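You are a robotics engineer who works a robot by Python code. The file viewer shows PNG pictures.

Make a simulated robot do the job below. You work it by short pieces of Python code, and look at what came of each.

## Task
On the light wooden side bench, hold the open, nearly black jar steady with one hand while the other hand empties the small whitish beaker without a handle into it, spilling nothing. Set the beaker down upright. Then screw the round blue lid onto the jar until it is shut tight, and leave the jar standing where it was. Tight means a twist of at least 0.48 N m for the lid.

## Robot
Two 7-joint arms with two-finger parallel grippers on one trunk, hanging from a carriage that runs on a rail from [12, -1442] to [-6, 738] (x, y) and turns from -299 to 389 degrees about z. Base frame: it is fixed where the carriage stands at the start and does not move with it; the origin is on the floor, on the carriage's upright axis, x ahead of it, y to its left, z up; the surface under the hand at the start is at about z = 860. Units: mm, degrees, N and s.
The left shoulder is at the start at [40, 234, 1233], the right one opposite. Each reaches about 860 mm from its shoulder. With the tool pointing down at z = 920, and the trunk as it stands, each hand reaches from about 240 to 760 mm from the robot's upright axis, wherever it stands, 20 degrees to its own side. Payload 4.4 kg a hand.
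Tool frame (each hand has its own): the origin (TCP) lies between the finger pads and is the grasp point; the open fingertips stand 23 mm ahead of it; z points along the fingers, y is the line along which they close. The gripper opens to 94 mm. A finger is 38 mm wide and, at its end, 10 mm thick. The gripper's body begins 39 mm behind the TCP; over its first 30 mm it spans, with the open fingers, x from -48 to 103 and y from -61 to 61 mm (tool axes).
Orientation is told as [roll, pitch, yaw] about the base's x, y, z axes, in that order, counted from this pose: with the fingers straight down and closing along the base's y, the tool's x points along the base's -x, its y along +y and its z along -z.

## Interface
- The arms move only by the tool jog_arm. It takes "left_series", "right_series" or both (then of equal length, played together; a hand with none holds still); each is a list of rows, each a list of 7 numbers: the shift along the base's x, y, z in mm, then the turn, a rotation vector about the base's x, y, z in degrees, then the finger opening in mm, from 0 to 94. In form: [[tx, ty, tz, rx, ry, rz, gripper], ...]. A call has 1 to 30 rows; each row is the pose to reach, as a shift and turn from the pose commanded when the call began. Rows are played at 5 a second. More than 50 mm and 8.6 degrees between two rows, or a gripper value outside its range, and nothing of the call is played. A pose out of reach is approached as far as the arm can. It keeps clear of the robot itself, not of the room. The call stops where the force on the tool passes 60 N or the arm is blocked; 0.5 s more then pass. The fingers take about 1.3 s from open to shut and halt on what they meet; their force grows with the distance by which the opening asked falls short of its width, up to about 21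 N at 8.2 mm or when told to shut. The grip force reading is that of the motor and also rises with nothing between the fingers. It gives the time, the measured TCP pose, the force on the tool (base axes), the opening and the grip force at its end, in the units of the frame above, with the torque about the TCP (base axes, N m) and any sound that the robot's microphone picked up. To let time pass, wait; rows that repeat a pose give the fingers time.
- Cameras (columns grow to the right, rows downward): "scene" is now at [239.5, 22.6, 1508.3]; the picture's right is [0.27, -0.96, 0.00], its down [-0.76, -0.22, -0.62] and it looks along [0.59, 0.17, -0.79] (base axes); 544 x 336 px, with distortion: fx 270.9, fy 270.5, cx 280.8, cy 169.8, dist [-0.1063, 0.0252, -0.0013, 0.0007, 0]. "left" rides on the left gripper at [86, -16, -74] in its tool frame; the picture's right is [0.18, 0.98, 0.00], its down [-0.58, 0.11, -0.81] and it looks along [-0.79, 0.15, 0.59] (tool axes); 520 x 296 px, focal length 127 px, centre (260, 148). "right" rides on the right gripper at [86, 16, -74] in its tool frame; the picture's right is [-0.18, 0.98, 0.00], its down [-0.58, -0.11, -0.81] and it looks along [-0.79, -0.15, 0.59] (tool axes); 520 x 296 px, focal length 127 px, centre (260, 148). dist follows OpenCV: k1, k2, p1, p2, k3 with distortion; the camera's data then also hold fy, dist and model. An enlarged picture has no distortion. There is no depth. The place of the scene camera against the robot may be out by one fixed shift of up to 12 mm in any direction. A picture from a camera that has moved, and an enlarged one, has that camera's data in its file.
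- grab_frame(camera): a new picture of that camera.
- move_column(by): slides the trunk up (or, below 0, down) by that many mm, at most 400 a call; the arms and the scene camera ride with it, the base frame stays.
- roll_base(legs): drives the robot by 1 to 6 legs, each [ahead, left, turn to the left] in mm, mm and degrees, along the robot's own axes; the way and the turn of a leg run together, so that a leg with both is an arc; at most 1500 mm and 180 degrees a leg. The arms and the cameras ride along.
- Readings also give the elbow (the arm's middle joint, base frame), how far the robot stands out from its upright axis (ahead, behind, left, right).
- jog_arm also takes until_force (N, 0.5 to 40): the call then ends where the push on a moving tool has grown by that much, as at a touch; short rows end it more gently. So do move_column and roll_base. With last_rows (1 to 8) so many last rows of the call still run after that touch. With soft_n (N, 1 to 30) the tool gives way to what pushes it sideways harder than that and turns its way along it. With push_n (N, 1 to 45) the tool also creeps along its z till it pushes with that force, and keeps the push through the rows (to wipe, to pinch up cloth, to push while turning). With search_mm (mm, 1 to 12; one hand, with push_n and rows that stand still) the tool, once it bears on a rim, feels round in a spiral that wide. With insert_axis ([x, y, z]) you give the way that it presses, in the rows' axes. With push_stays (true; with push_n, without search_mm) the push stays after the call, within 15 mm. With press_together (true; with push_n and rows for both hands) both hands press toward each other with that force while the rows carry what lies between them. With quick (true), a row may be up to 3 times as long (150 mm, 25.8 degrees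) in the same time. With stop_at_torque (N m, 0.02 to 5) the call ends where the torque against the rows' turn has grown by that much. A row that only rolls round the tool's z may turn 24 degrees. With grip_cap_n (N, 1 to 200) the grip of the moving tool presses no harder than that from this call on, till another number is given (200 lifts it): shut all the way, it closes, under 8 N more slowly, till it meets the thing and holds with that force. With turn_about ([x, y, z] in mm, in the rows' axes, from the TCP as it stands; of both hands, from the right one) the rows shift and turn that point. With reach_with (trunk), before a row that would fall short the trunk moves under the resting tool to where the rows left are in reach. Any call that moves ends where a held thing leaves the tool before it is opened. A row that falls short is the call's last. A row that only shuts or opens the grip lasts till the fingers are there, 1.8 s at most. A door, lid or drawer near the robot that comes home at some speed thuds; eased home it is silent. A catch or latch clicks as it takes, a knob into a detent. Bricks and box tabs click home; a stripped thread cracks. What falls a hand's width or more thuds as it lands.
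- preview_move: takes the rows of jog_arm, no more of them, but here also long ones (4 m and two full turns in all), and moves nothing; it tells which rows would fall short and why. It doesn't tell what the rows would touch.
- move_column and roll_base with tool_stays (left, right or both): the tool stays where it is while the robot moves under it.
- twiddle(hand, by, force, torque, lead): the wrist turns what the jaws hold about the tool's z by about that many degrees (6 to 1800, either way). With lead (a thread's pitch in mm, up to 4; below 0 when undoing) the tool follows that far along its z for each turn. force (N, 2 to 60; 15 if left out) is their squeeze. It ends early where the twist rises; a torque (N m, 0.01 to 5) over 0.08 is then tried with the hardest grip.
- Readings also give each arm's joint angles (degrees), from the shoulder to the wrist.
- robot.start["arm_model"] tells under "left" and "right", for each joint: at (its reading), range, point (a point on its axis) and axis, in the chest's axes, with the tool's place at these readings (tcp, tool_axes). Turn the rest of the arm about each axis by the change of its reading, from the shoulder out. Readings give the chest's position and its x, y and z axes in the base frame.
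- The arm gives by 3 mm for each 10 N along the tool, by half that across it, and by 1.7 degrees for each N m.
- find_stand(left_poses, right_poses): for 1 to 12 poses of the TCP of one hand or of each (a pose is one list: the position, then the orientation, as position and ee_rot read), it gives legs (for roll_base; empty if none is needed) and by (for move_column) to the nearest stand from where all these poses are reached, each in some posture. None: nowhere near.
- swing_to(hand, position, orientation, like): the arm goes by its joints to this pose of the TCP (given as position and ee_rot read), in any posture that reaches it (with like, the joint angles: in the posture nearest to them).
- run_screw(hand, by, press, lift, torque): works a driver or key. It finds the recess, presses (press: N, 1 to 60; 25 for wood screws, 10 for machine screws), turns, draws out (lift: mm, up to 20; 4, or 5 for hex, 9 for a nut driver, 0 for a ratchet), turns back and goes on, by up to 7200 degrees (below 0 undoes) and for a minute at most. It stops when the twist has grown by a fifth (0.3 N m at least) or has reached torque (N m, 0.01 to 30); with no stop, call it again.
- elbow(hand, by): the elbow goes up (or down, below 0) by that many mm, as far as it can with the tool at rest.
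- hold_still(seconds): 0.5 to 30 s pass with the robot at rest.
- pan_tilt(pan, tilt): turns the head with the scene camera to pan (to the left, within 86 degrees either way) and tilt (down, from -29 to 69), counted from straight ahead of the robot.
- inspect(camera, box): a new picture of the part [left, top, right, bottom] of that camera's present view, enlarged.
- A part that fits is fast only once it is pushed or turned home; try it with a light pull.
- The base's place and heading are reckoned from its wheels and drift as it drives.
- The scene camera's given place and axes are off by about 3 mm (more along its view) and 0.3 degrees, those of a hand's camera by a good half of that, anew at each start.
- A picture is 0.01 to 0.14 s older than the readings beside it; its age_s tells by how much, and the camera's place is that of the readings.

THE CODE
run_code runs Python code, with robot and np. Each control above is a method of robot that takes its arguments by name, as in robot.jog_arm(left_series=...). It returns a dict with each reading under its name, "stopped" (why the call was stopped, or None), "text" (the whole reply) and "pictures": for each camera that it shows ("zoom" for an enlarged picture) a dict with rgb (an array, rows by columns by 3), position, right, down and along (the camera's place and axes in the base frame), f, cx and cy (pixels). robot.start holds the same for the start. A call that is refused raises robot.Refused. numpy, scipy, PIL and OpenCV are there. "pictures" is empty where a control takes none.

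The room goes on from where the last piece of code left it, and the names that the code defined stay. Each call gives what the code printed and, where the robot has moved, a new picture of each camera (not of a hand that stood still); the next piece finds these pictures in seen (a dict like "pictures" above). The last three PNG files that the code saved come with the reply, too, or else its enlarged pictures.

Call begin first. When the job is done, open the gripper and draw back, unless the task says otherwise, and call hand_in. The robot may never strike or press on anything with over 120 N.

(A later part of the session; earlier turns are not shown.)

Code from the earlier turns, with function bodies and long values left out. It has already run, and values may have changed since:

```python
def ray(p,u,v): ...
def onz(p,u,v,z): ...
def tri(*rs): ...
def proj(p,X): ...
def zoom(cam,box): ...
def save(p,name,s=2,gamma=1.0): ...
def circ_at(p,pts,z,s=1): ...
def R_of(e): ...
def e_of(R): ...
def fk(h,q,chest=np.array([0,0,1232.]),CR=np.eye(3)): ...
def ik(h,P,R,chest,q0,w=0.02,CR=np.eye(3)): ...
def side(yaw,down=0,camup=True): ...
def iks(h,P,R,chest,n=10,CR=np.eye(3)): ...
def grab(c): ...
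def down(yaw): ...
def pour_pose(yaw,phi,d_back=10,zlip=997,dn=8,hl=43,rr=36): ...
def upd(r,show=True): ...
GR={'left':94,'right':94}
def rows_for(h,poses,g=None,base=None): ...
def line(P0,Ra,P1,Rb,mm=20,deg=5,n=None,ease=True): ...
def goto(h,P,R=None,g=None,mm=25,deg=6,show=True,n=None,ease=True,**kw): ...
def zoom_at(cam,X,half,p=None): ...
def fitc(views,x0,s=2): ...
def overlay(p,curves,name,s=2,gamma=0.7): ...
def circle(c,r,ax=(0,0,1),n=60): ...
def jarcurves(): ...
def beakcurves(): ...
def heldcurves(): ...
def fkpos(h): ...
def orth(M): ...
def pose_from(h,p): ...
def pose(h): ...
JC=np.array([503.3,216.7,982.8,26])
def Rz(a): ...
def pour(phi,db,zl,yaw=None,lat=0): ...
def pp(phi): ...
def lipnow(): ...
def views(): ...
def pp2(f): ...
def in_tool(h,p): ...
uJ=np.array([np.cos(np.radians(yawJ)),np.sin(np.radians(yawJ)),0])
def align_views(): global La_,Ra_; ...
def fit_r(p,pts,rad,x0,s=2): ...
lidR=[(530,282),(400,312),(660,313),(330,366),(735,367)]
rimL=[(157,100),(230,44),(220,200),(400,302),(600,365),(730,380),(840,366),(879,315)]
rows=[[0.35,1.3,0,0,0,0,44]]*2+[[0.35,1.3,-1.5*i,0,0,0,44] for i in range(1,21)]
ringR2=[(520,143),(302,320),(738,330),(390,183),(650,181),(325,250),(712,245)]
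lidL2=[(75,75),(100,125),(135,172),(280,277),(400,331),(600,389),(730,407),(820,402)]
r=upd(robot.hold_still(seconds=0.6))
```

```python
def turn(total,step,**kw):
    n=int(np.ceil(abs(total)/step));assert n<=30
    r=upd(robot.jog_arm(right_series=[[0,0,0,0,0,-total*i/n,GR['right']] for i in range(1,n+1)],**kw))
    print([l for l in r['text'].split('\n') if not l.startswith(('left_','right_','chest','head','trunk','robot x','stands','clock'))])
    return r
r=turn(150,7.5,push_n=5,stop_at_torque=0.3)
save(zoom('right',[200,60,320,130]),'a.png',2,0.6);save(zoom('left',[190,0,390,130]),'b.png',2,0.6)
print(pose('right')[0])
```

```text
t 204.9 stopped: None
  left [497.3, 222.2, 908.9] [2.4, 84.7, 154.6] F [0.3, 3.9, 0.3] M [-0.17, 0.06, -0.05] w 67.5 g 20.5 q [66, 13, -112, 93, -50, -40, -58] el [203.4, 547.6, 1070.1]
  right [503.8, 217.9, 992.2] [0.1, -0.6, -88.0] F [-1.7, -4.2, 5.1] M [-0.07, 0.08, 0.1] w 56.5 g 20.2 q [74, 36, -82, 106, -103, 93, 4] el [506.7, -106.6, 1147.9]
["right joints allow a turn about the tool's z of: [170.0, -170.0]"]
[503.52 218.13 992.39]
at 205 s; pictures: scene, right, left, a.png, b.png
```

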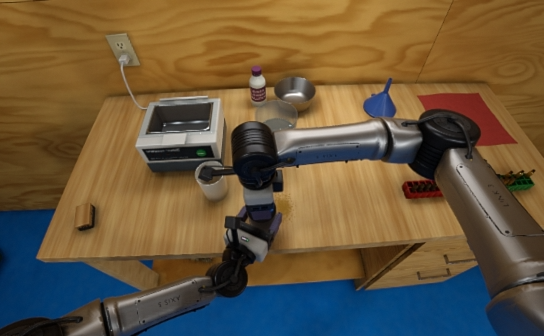

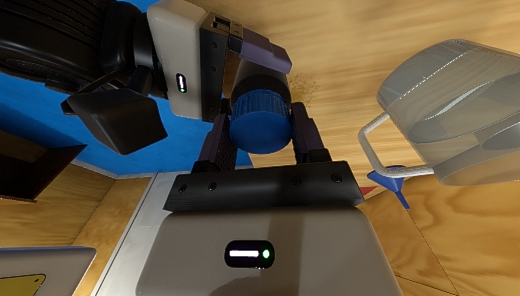

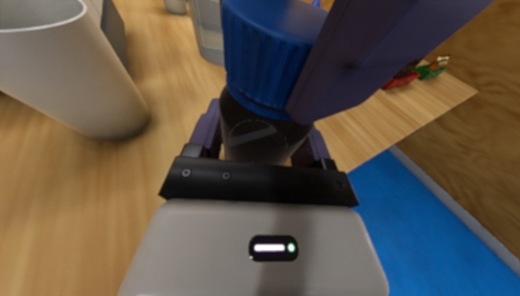

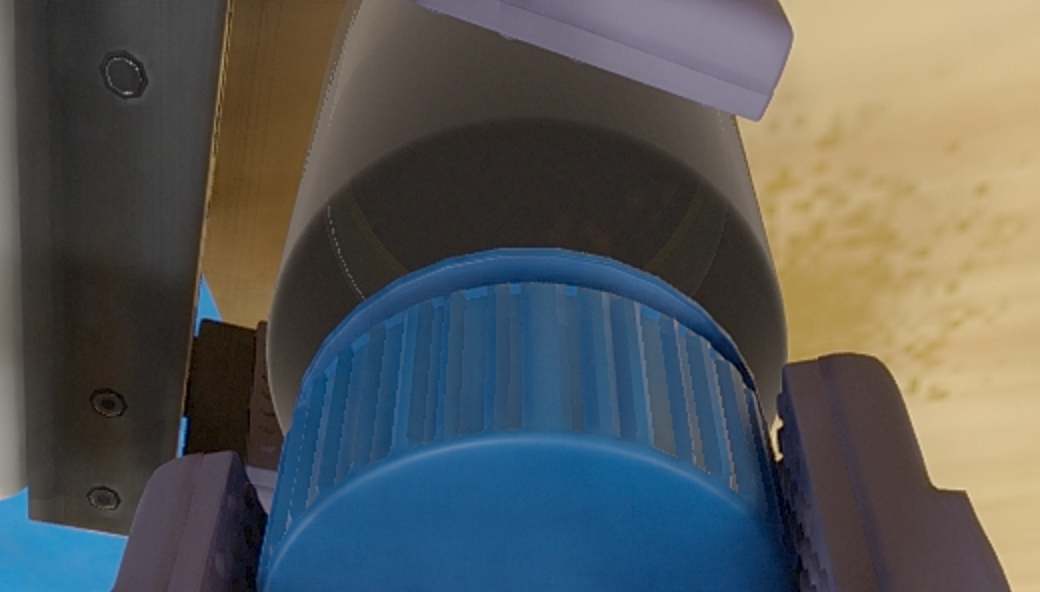

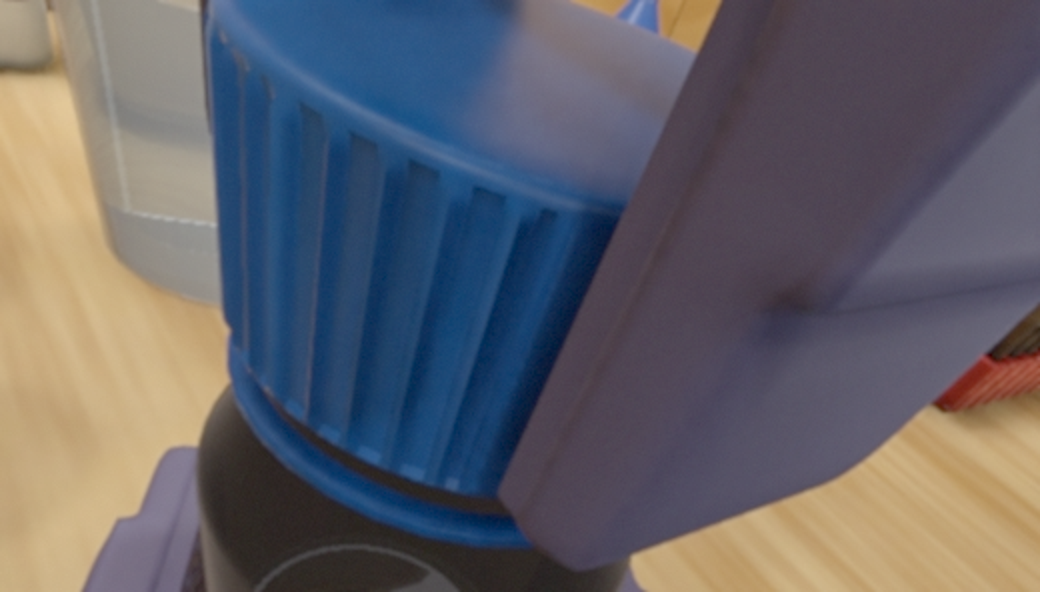

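```python
r=upd(robot.jog_arm(right_series=[[-0.3,-1.0,0,0,0,0,44]]*2))
r=turn(156,6,push_n=5,stop_at_torque=0.3)
save(zoom('right',[200,60,320,130]),'a.png',2,0.6);save(zoom('left',[190,0,390,130]),'b.png',2,0.6)
print(pose('right')[0])
```

```text
t 205.5 stopped: None
  left [497.1, 222.0, 908.8] [-0.5, 84.9, 151.7] F [0.5, 2.1, 0.0] M [-0.09, -0.04, 0.0] w 67.5 g 21.5 q [66, 13, -112, 93, -50, -40, -58] el [203.4, 547.6, 1070.1]
  right [503.4, 217.4, 992.1] [0.2, -0.4, -88.1] F [-0.3, -2.1, 3.5] M [0.0, -0.02, 0.02] w 56.5 g 20.8 q [74, 36, -82, 107, -103, 93, 4] el [506.2, -107.9, 1148.4]
t 209.7 stopped: stopped in row 19 (right hand): the torque grew by the amount asked; the commanded pose is now the measured one
  left [497.6, 222.1, 908.9] [-3.1, 84.7, 149.3] F [-0.7, 0.5, 1.5] M [0.05, -0.04, 0.44] w 67.5 g 20.6 q [66, 12, -113, 93, -49, -40, -58] el [200.9, 546.0, 1072.1]
  right [501.9, 218.9, 990.5] [0.0, -0.1, 169.0] F [0.5, -0.1, -0.6] M [-0.02, 0.05, -0.46] w 56.5 g 20.5 q [67, 35, -73, 106, -107, 98, 105] el [496.8, -104.8, 1113.8]
["right joints allow a turn about the tool's z of: [70.0, -280.0]", 'stopped in row 19 (right hand): the torque grew by the amount asked; the commanded pose is now the measured one']
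[502.91 217.83 991.01]
at 210 s; pictures: scene, right, left, a.png, b.png
```

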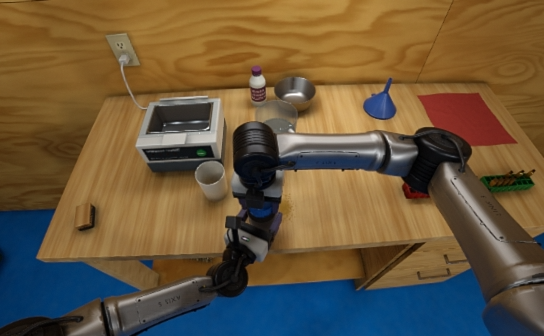

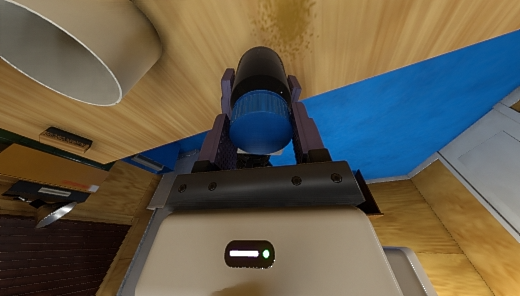

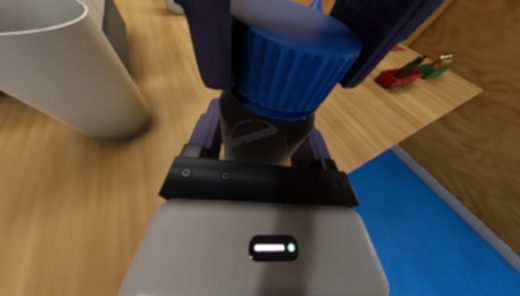

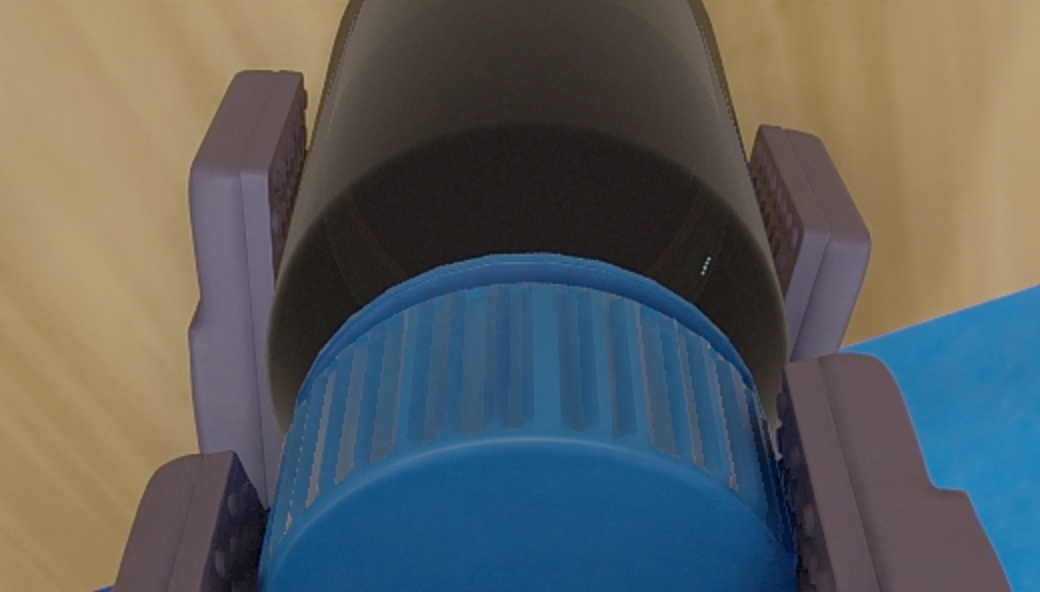

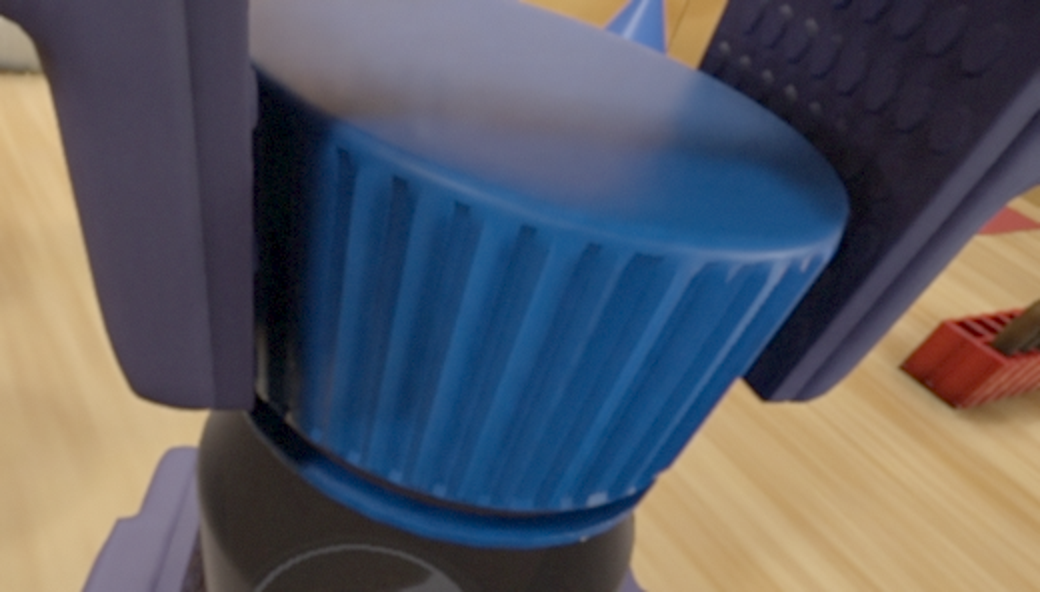

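```python
r=upd(robot.hold_still(seconds=1.0))
for i in range(8):
    r=upd(robot.jog_arm(right_series=[[0,0,0,0,0,-a,44] for a in (0.7,1.4,2,2,2,2,2)]),False)
    print(i,r['stopped'],'yaw',r['right_ee_rot'][2],'Mr',r['right_moment'],'Ml',r['left_moment'],'F',r['right_ft_force'],'z',r['right_position'][2],[l for l in r['text'].split('\n') if 'sound' in l.lower() or 'hear' in l.lower()])
    if min(abs(r['right_moment'][2]),abs(r['left_moment'][2]))>0.66: break
save(zoom('right',[200,60,320,130]),'a.png',2,0.6);save(zoom('left',[190,0,390,130]),'b.png',2,0.6)
```

```text
t 210.7 stopped: None
  left [497.4, 221.9, 908.8] [-3.0, 84.7, 149.3] F [0.1, -0.8, 1.3] M [0.01, -0.04, 0.49] w 67.5 g 21.0 q [66, 12, -113, 93, -49, -40, -58] el [200.9, 546.0, 1072.1]
  right [501.7, 218.8, 990.4] [0.1, -0.1, 170.0] F [0.3, 0.8, -0.8] M [-0.05, 0.0, -0.44] w 56.5 g 20.4 q [67, 35, -73, 107, -107, 98, 104] el [496.8, -104.8, 1113.8]
0 None yaw 168.9 Mr [-0.04, -0.02, 0.04] Ml [-0.05, -0.02, -0.04] F [-0.3, -1.5, -0.6] z 991.0 []
1 None yaw 167.8 Mr [-0.01, 0.01, 0.49] Ml [-0.05, -0.03, -0.45] F [0.9, 0.1, 0.7] z 991.0 []
2 None yaw 164.4 Mr [0.0, 0.05, 0.61] Ml [-0.02, 0.1, -0.59] F [-1.0, 0.2, 0.9] z 990.2 []
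3 None yaw 162.5 Mr [-0.01, 0.01, 0.64] Ml [-0.07, 0.02, -0.61] F [-0.7, -1.3, 0.2] z 990.3 []
4 None yaw 160.2 Mr [-0.01, 0.01, 0.7] Ml [-0.07, -0.04, -0.72] F [-0.3, -0.2, 1.7] z 990.2 []
at 218 s; pictures: scene, right, a.png, b.png
```

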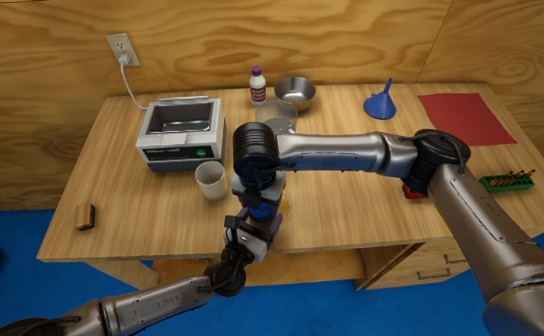

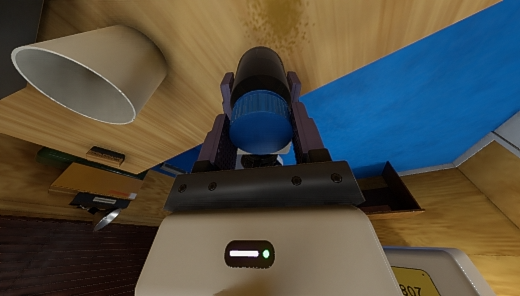

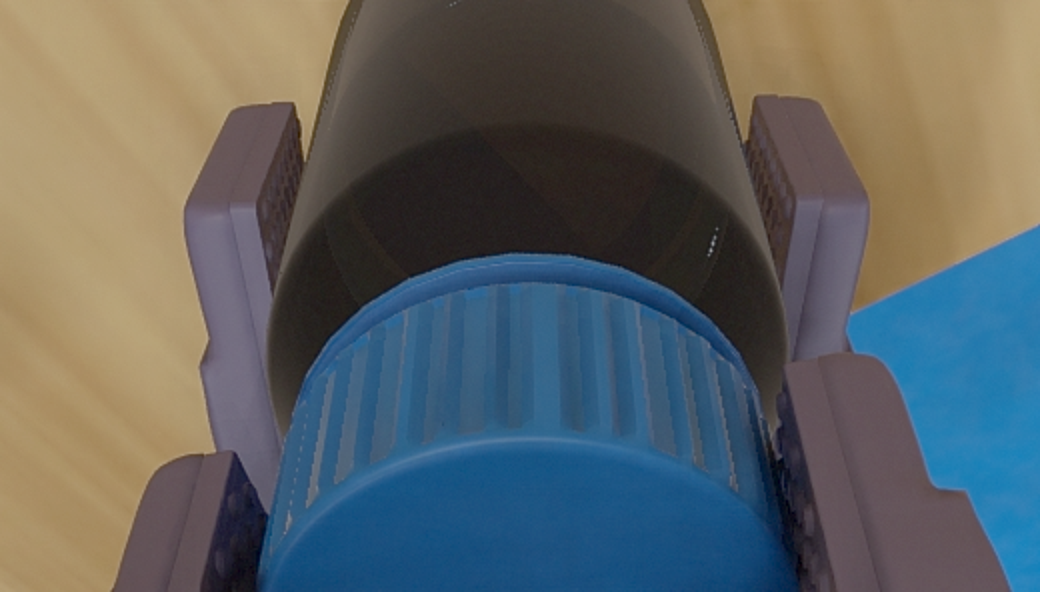

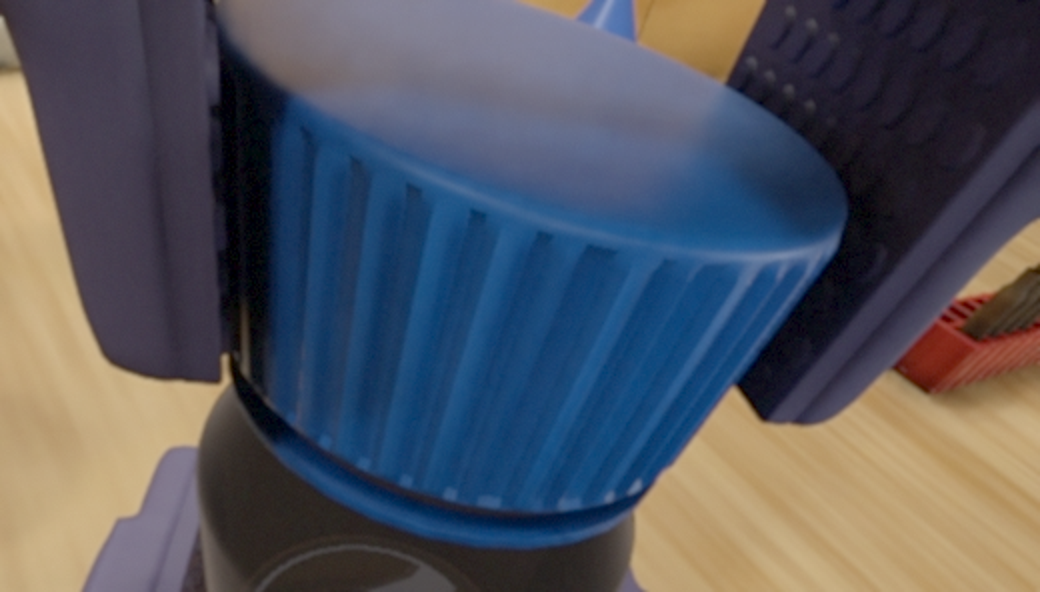

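```python
r=upd(robot.hold_still(seconds=1.5))
r=upd(robot.jog_arm(right_series=[[0,0,0,0,0,0,g] for g in (52,58,64,70,76,76)]));GR['right']=76
Lk=zoom('left',[190,0,390,130]);save(Lk,'a.png',2,0.6)
r=goto('right',pose('right')[0]+[0,0,90],mm=15)
Lk2=zoom('left',[190,0,390,130]);save(Lk2,'b.png',2,0.6)
```

```text
t 219.7 stopped: None
  left [497.5, 222.2, 908.9] [-2.0, 84.8, 148.2] F [-0.6, -0.1, -0.1] M [-0.03, -0.03, -0.7] w 67.5 g 20.7 q [66, 13, -112, 93, -52, -38, -56] el [201.8, 549.1, 1073.8]
  right [501.7, 216.8, 990.2] [0.2, -0.2, 160.2] F [0.2, 0.0, 2.2] M [-0.08, 0.0, 0.71] w 56.5 g 21.3 q [66, 35, -72, 107, -107, 99, 114] el [494.5, -107.5, 1110.3]
t 222.1 stopped: None
  left [498.0, 222.5, 908.9] [-2.3, 84.7, 149.1] F [0.0, 0.3, 0.4] M [0.0, -0.01, 0.02] w 67.5 g 20.5 q [66, 13, -113, 93, -50, -39, -58] el [204.6, 549.2, 1071.9]
  right [501.6, 216.9, 989.9] [0.2, -0.1, 159.8] F [0.2, -0.4, 0.2] M [-0.03, 0.01, -0.01] w 75.5 g 0.0 q [66, 35, -72, 107, -107, 99, 114] el [494.5, -107.5, 1110.3]
t 224.4 stopped: None
  left [498.0, 221.6, 909.1] [-2.3, 84.8, 149.2] F [0.0, 0.4, 0.0] M [-0.07, -0.02, 0.0] w 67.5 g 20.9 q [66, 13, -113, 93, -50, -39, -57] el [204.6, 549.2, 1071.9]
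  right [502.0, 218.2, 1079.8] [0.2, -0.1, 159.8] F [-0.7, 0.1, 0.0] M [-0.02, -0.03, 0.01] w 75.5 g 0.0 q [79, 36, -74, 108, -96, 102, 117] el [510.5, -104.3, 1178.4]
at 224 s; pictures: scene, right, a.png, b.png
```

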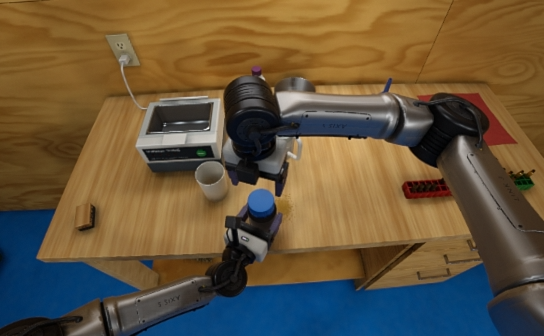

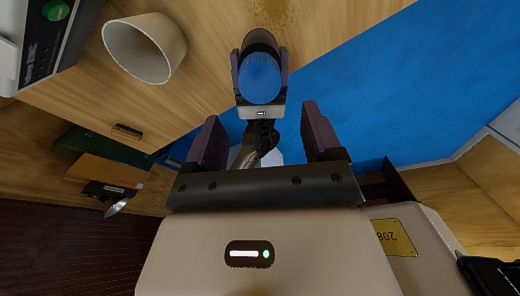

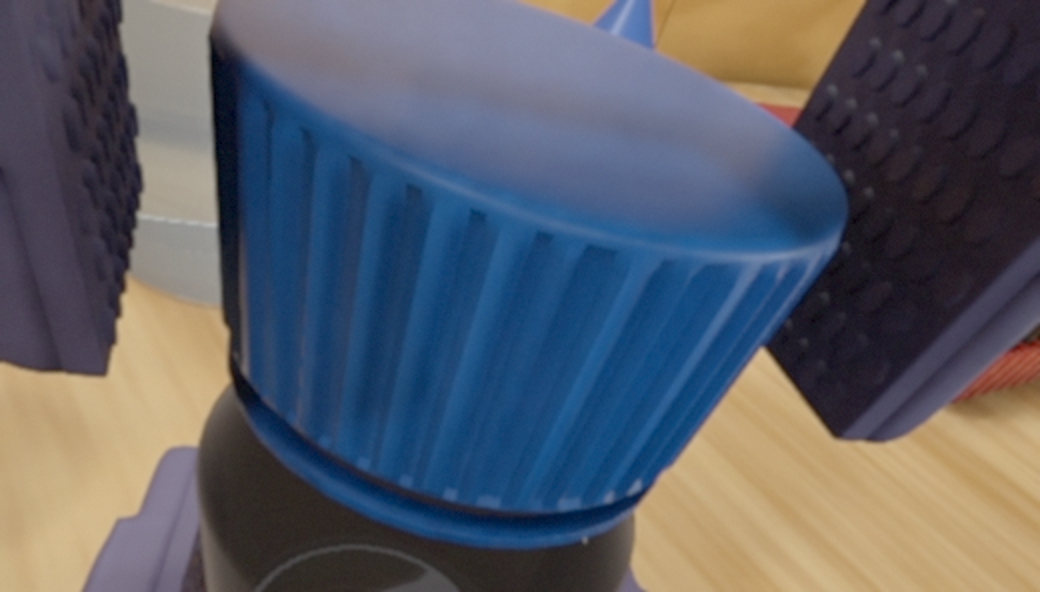

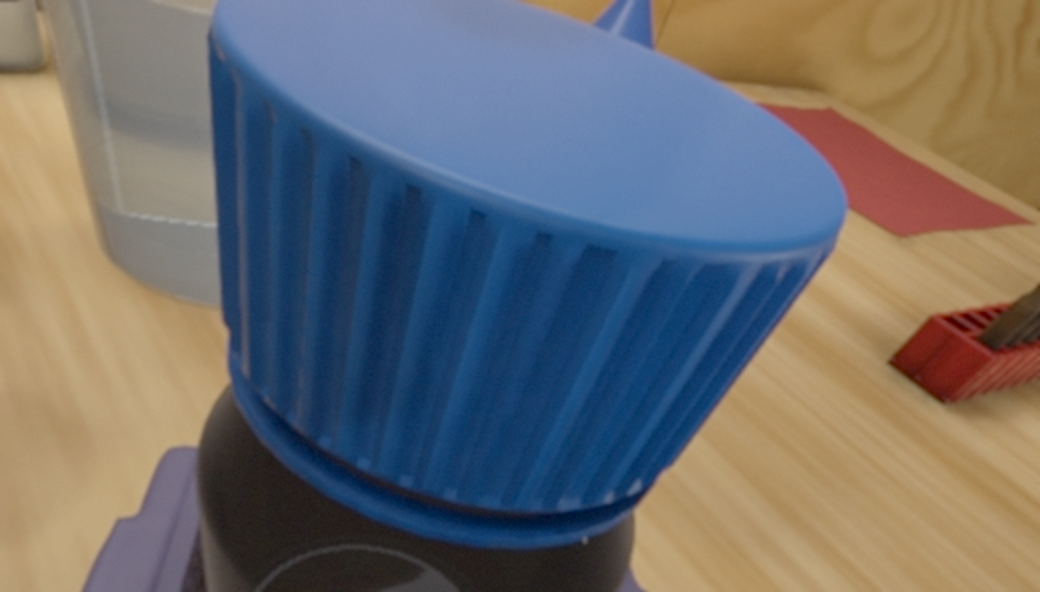

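```python
r=upd(robot.jog_arm(left_series=[[0,0,0,0,0,0,g] for g in (62,68,72,78,86,94,94)]),False);GR['left']=94
r=goto('left',pose('left')[0]-90*uJ+[0,0,8],mm=12,show=False);print(r['stopped'])
Lf=zoom_at('left',[*JC[:2],930],70);save(Lf,'a.png',2,0.6)
r=goto('left',[370,400,1030],mm=25,show=False);print(r['stopped'])
r=goto('right',[548,345,1110],mm=20,g=94)
save(zoom_at('right',[602,341,900],38),'b.png',2,0.7)
```

```text
None
None
t 235.3 stopped: None
  left [368.8, 400.3, 1029.2] [-2.0, 84.7, 149.5] F [0.5, -1.4, 0.4] M [-0.02, -0.01, -0.01] w 94.4 g 0.0 q [81, 51, -115, 127, -53, -30, -56] el [30.5, 705.7, 1172.9]
  right [549.9, 348.5, 1109.8] [0.2, -0.1, 159.8] F [-0.2, -0.2, -0.2] M [-0.01, 0.0, 0.03] w 93.5 g 0.1 q [88, 16, -79, 77, -94, 100, 107] el [500.8, 30.8, 1218.2]
at 235 s; pictures: scene, right, left, a.png, b.png
```

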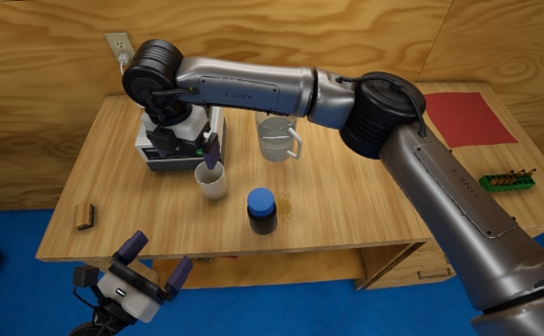

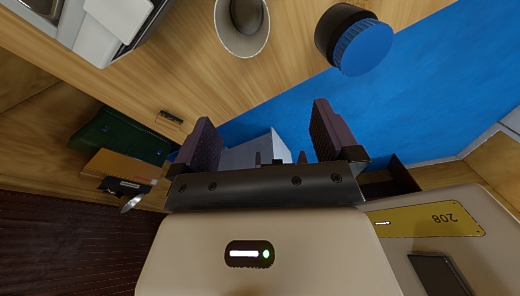

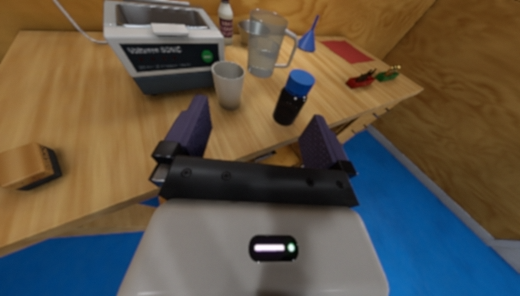

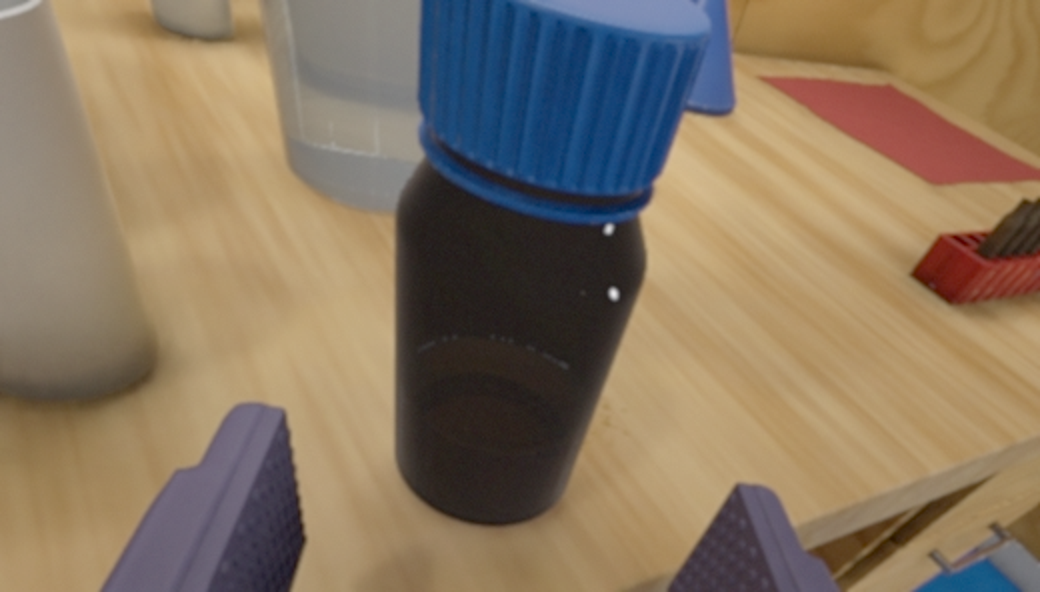

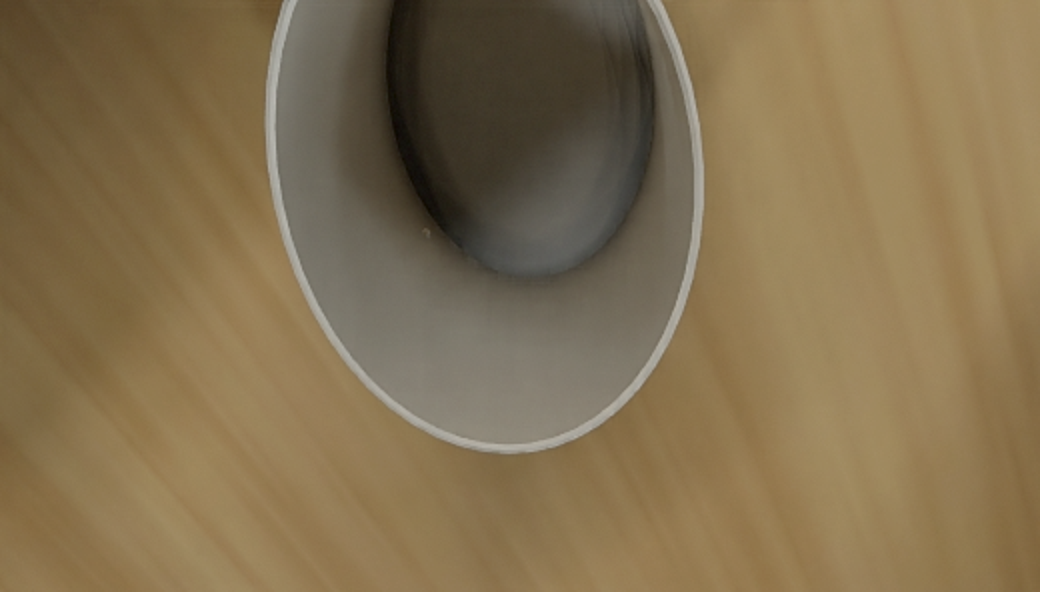

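```python
r=goto('right',[540,-20,1170],down(110),mm=30)
r=upd(robot.hold_still(seconds=1.0),False)
Sf=zoom('scene',[170,130,350,245]);overlay(Sf,[(circle([501.9,219,986],29),(255,0,0))],'a.png',2,0.8)
save(grab('scene'),'b.png')
```

```text
t 239.4 stopped: None
  left [368.7, 400.2, 1029.2] [-2.0, 84.7, 149.6] F [-0.8, 0.8, 0.2] M [-0.01, 0.0, -0.01] w 94.4 g 0.0 q [79, 50, -114, 126, -55, -30, -55] el [31.1, 704.5, 1175.3]
  right [539.0, -18.6, 1170.8] [-0.1, -0.2, 110.5] F [-0.7, -0.1, 0.0] M [-0.02, 0.0, -0.01] w 93.5 g 0.1 q [89, 72, -72, 119, -82, 104, 144] el [425.1, -314.5, 1244.0]
at 240 s; pictures: scene, right, a.png, b.png
```

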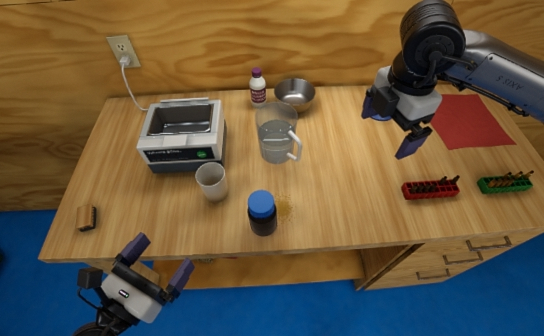

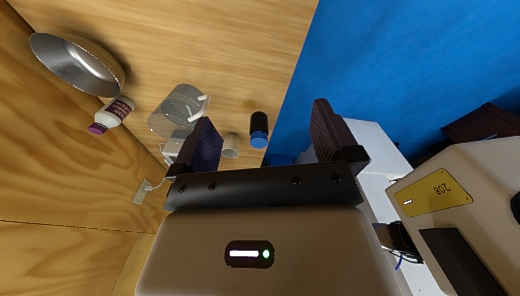

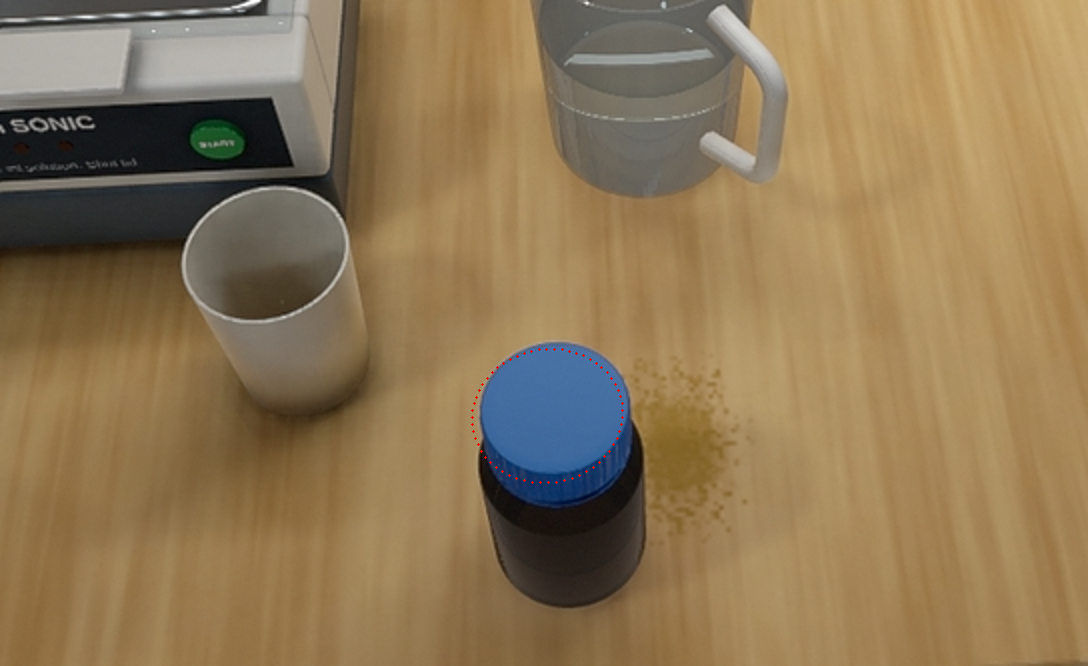

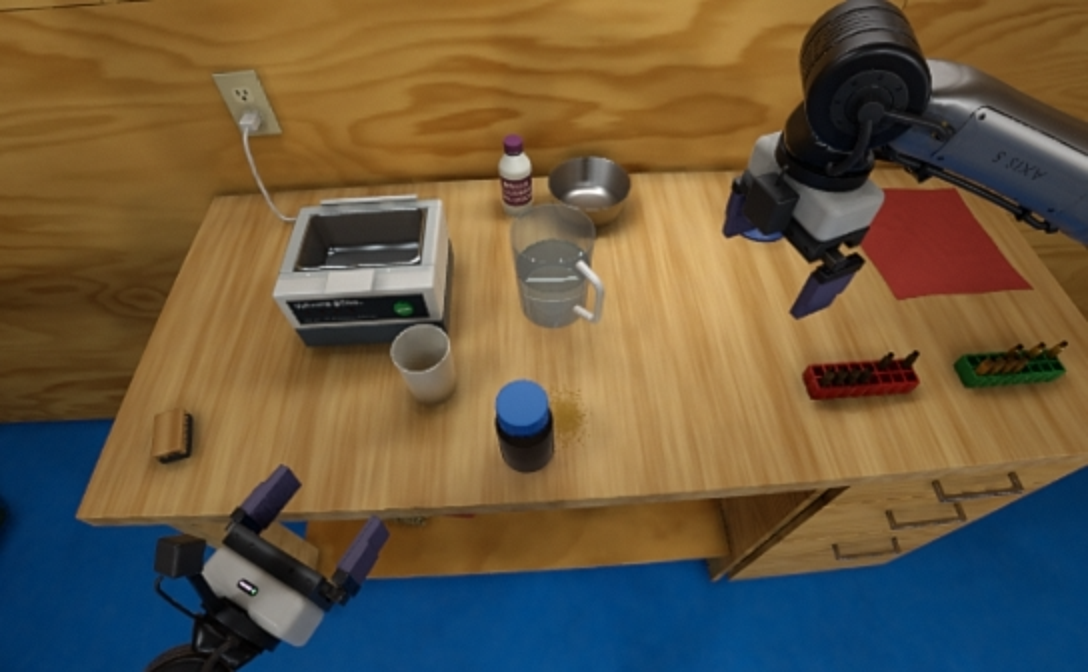

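Request:
hand_in()

```text
Handed in.
```

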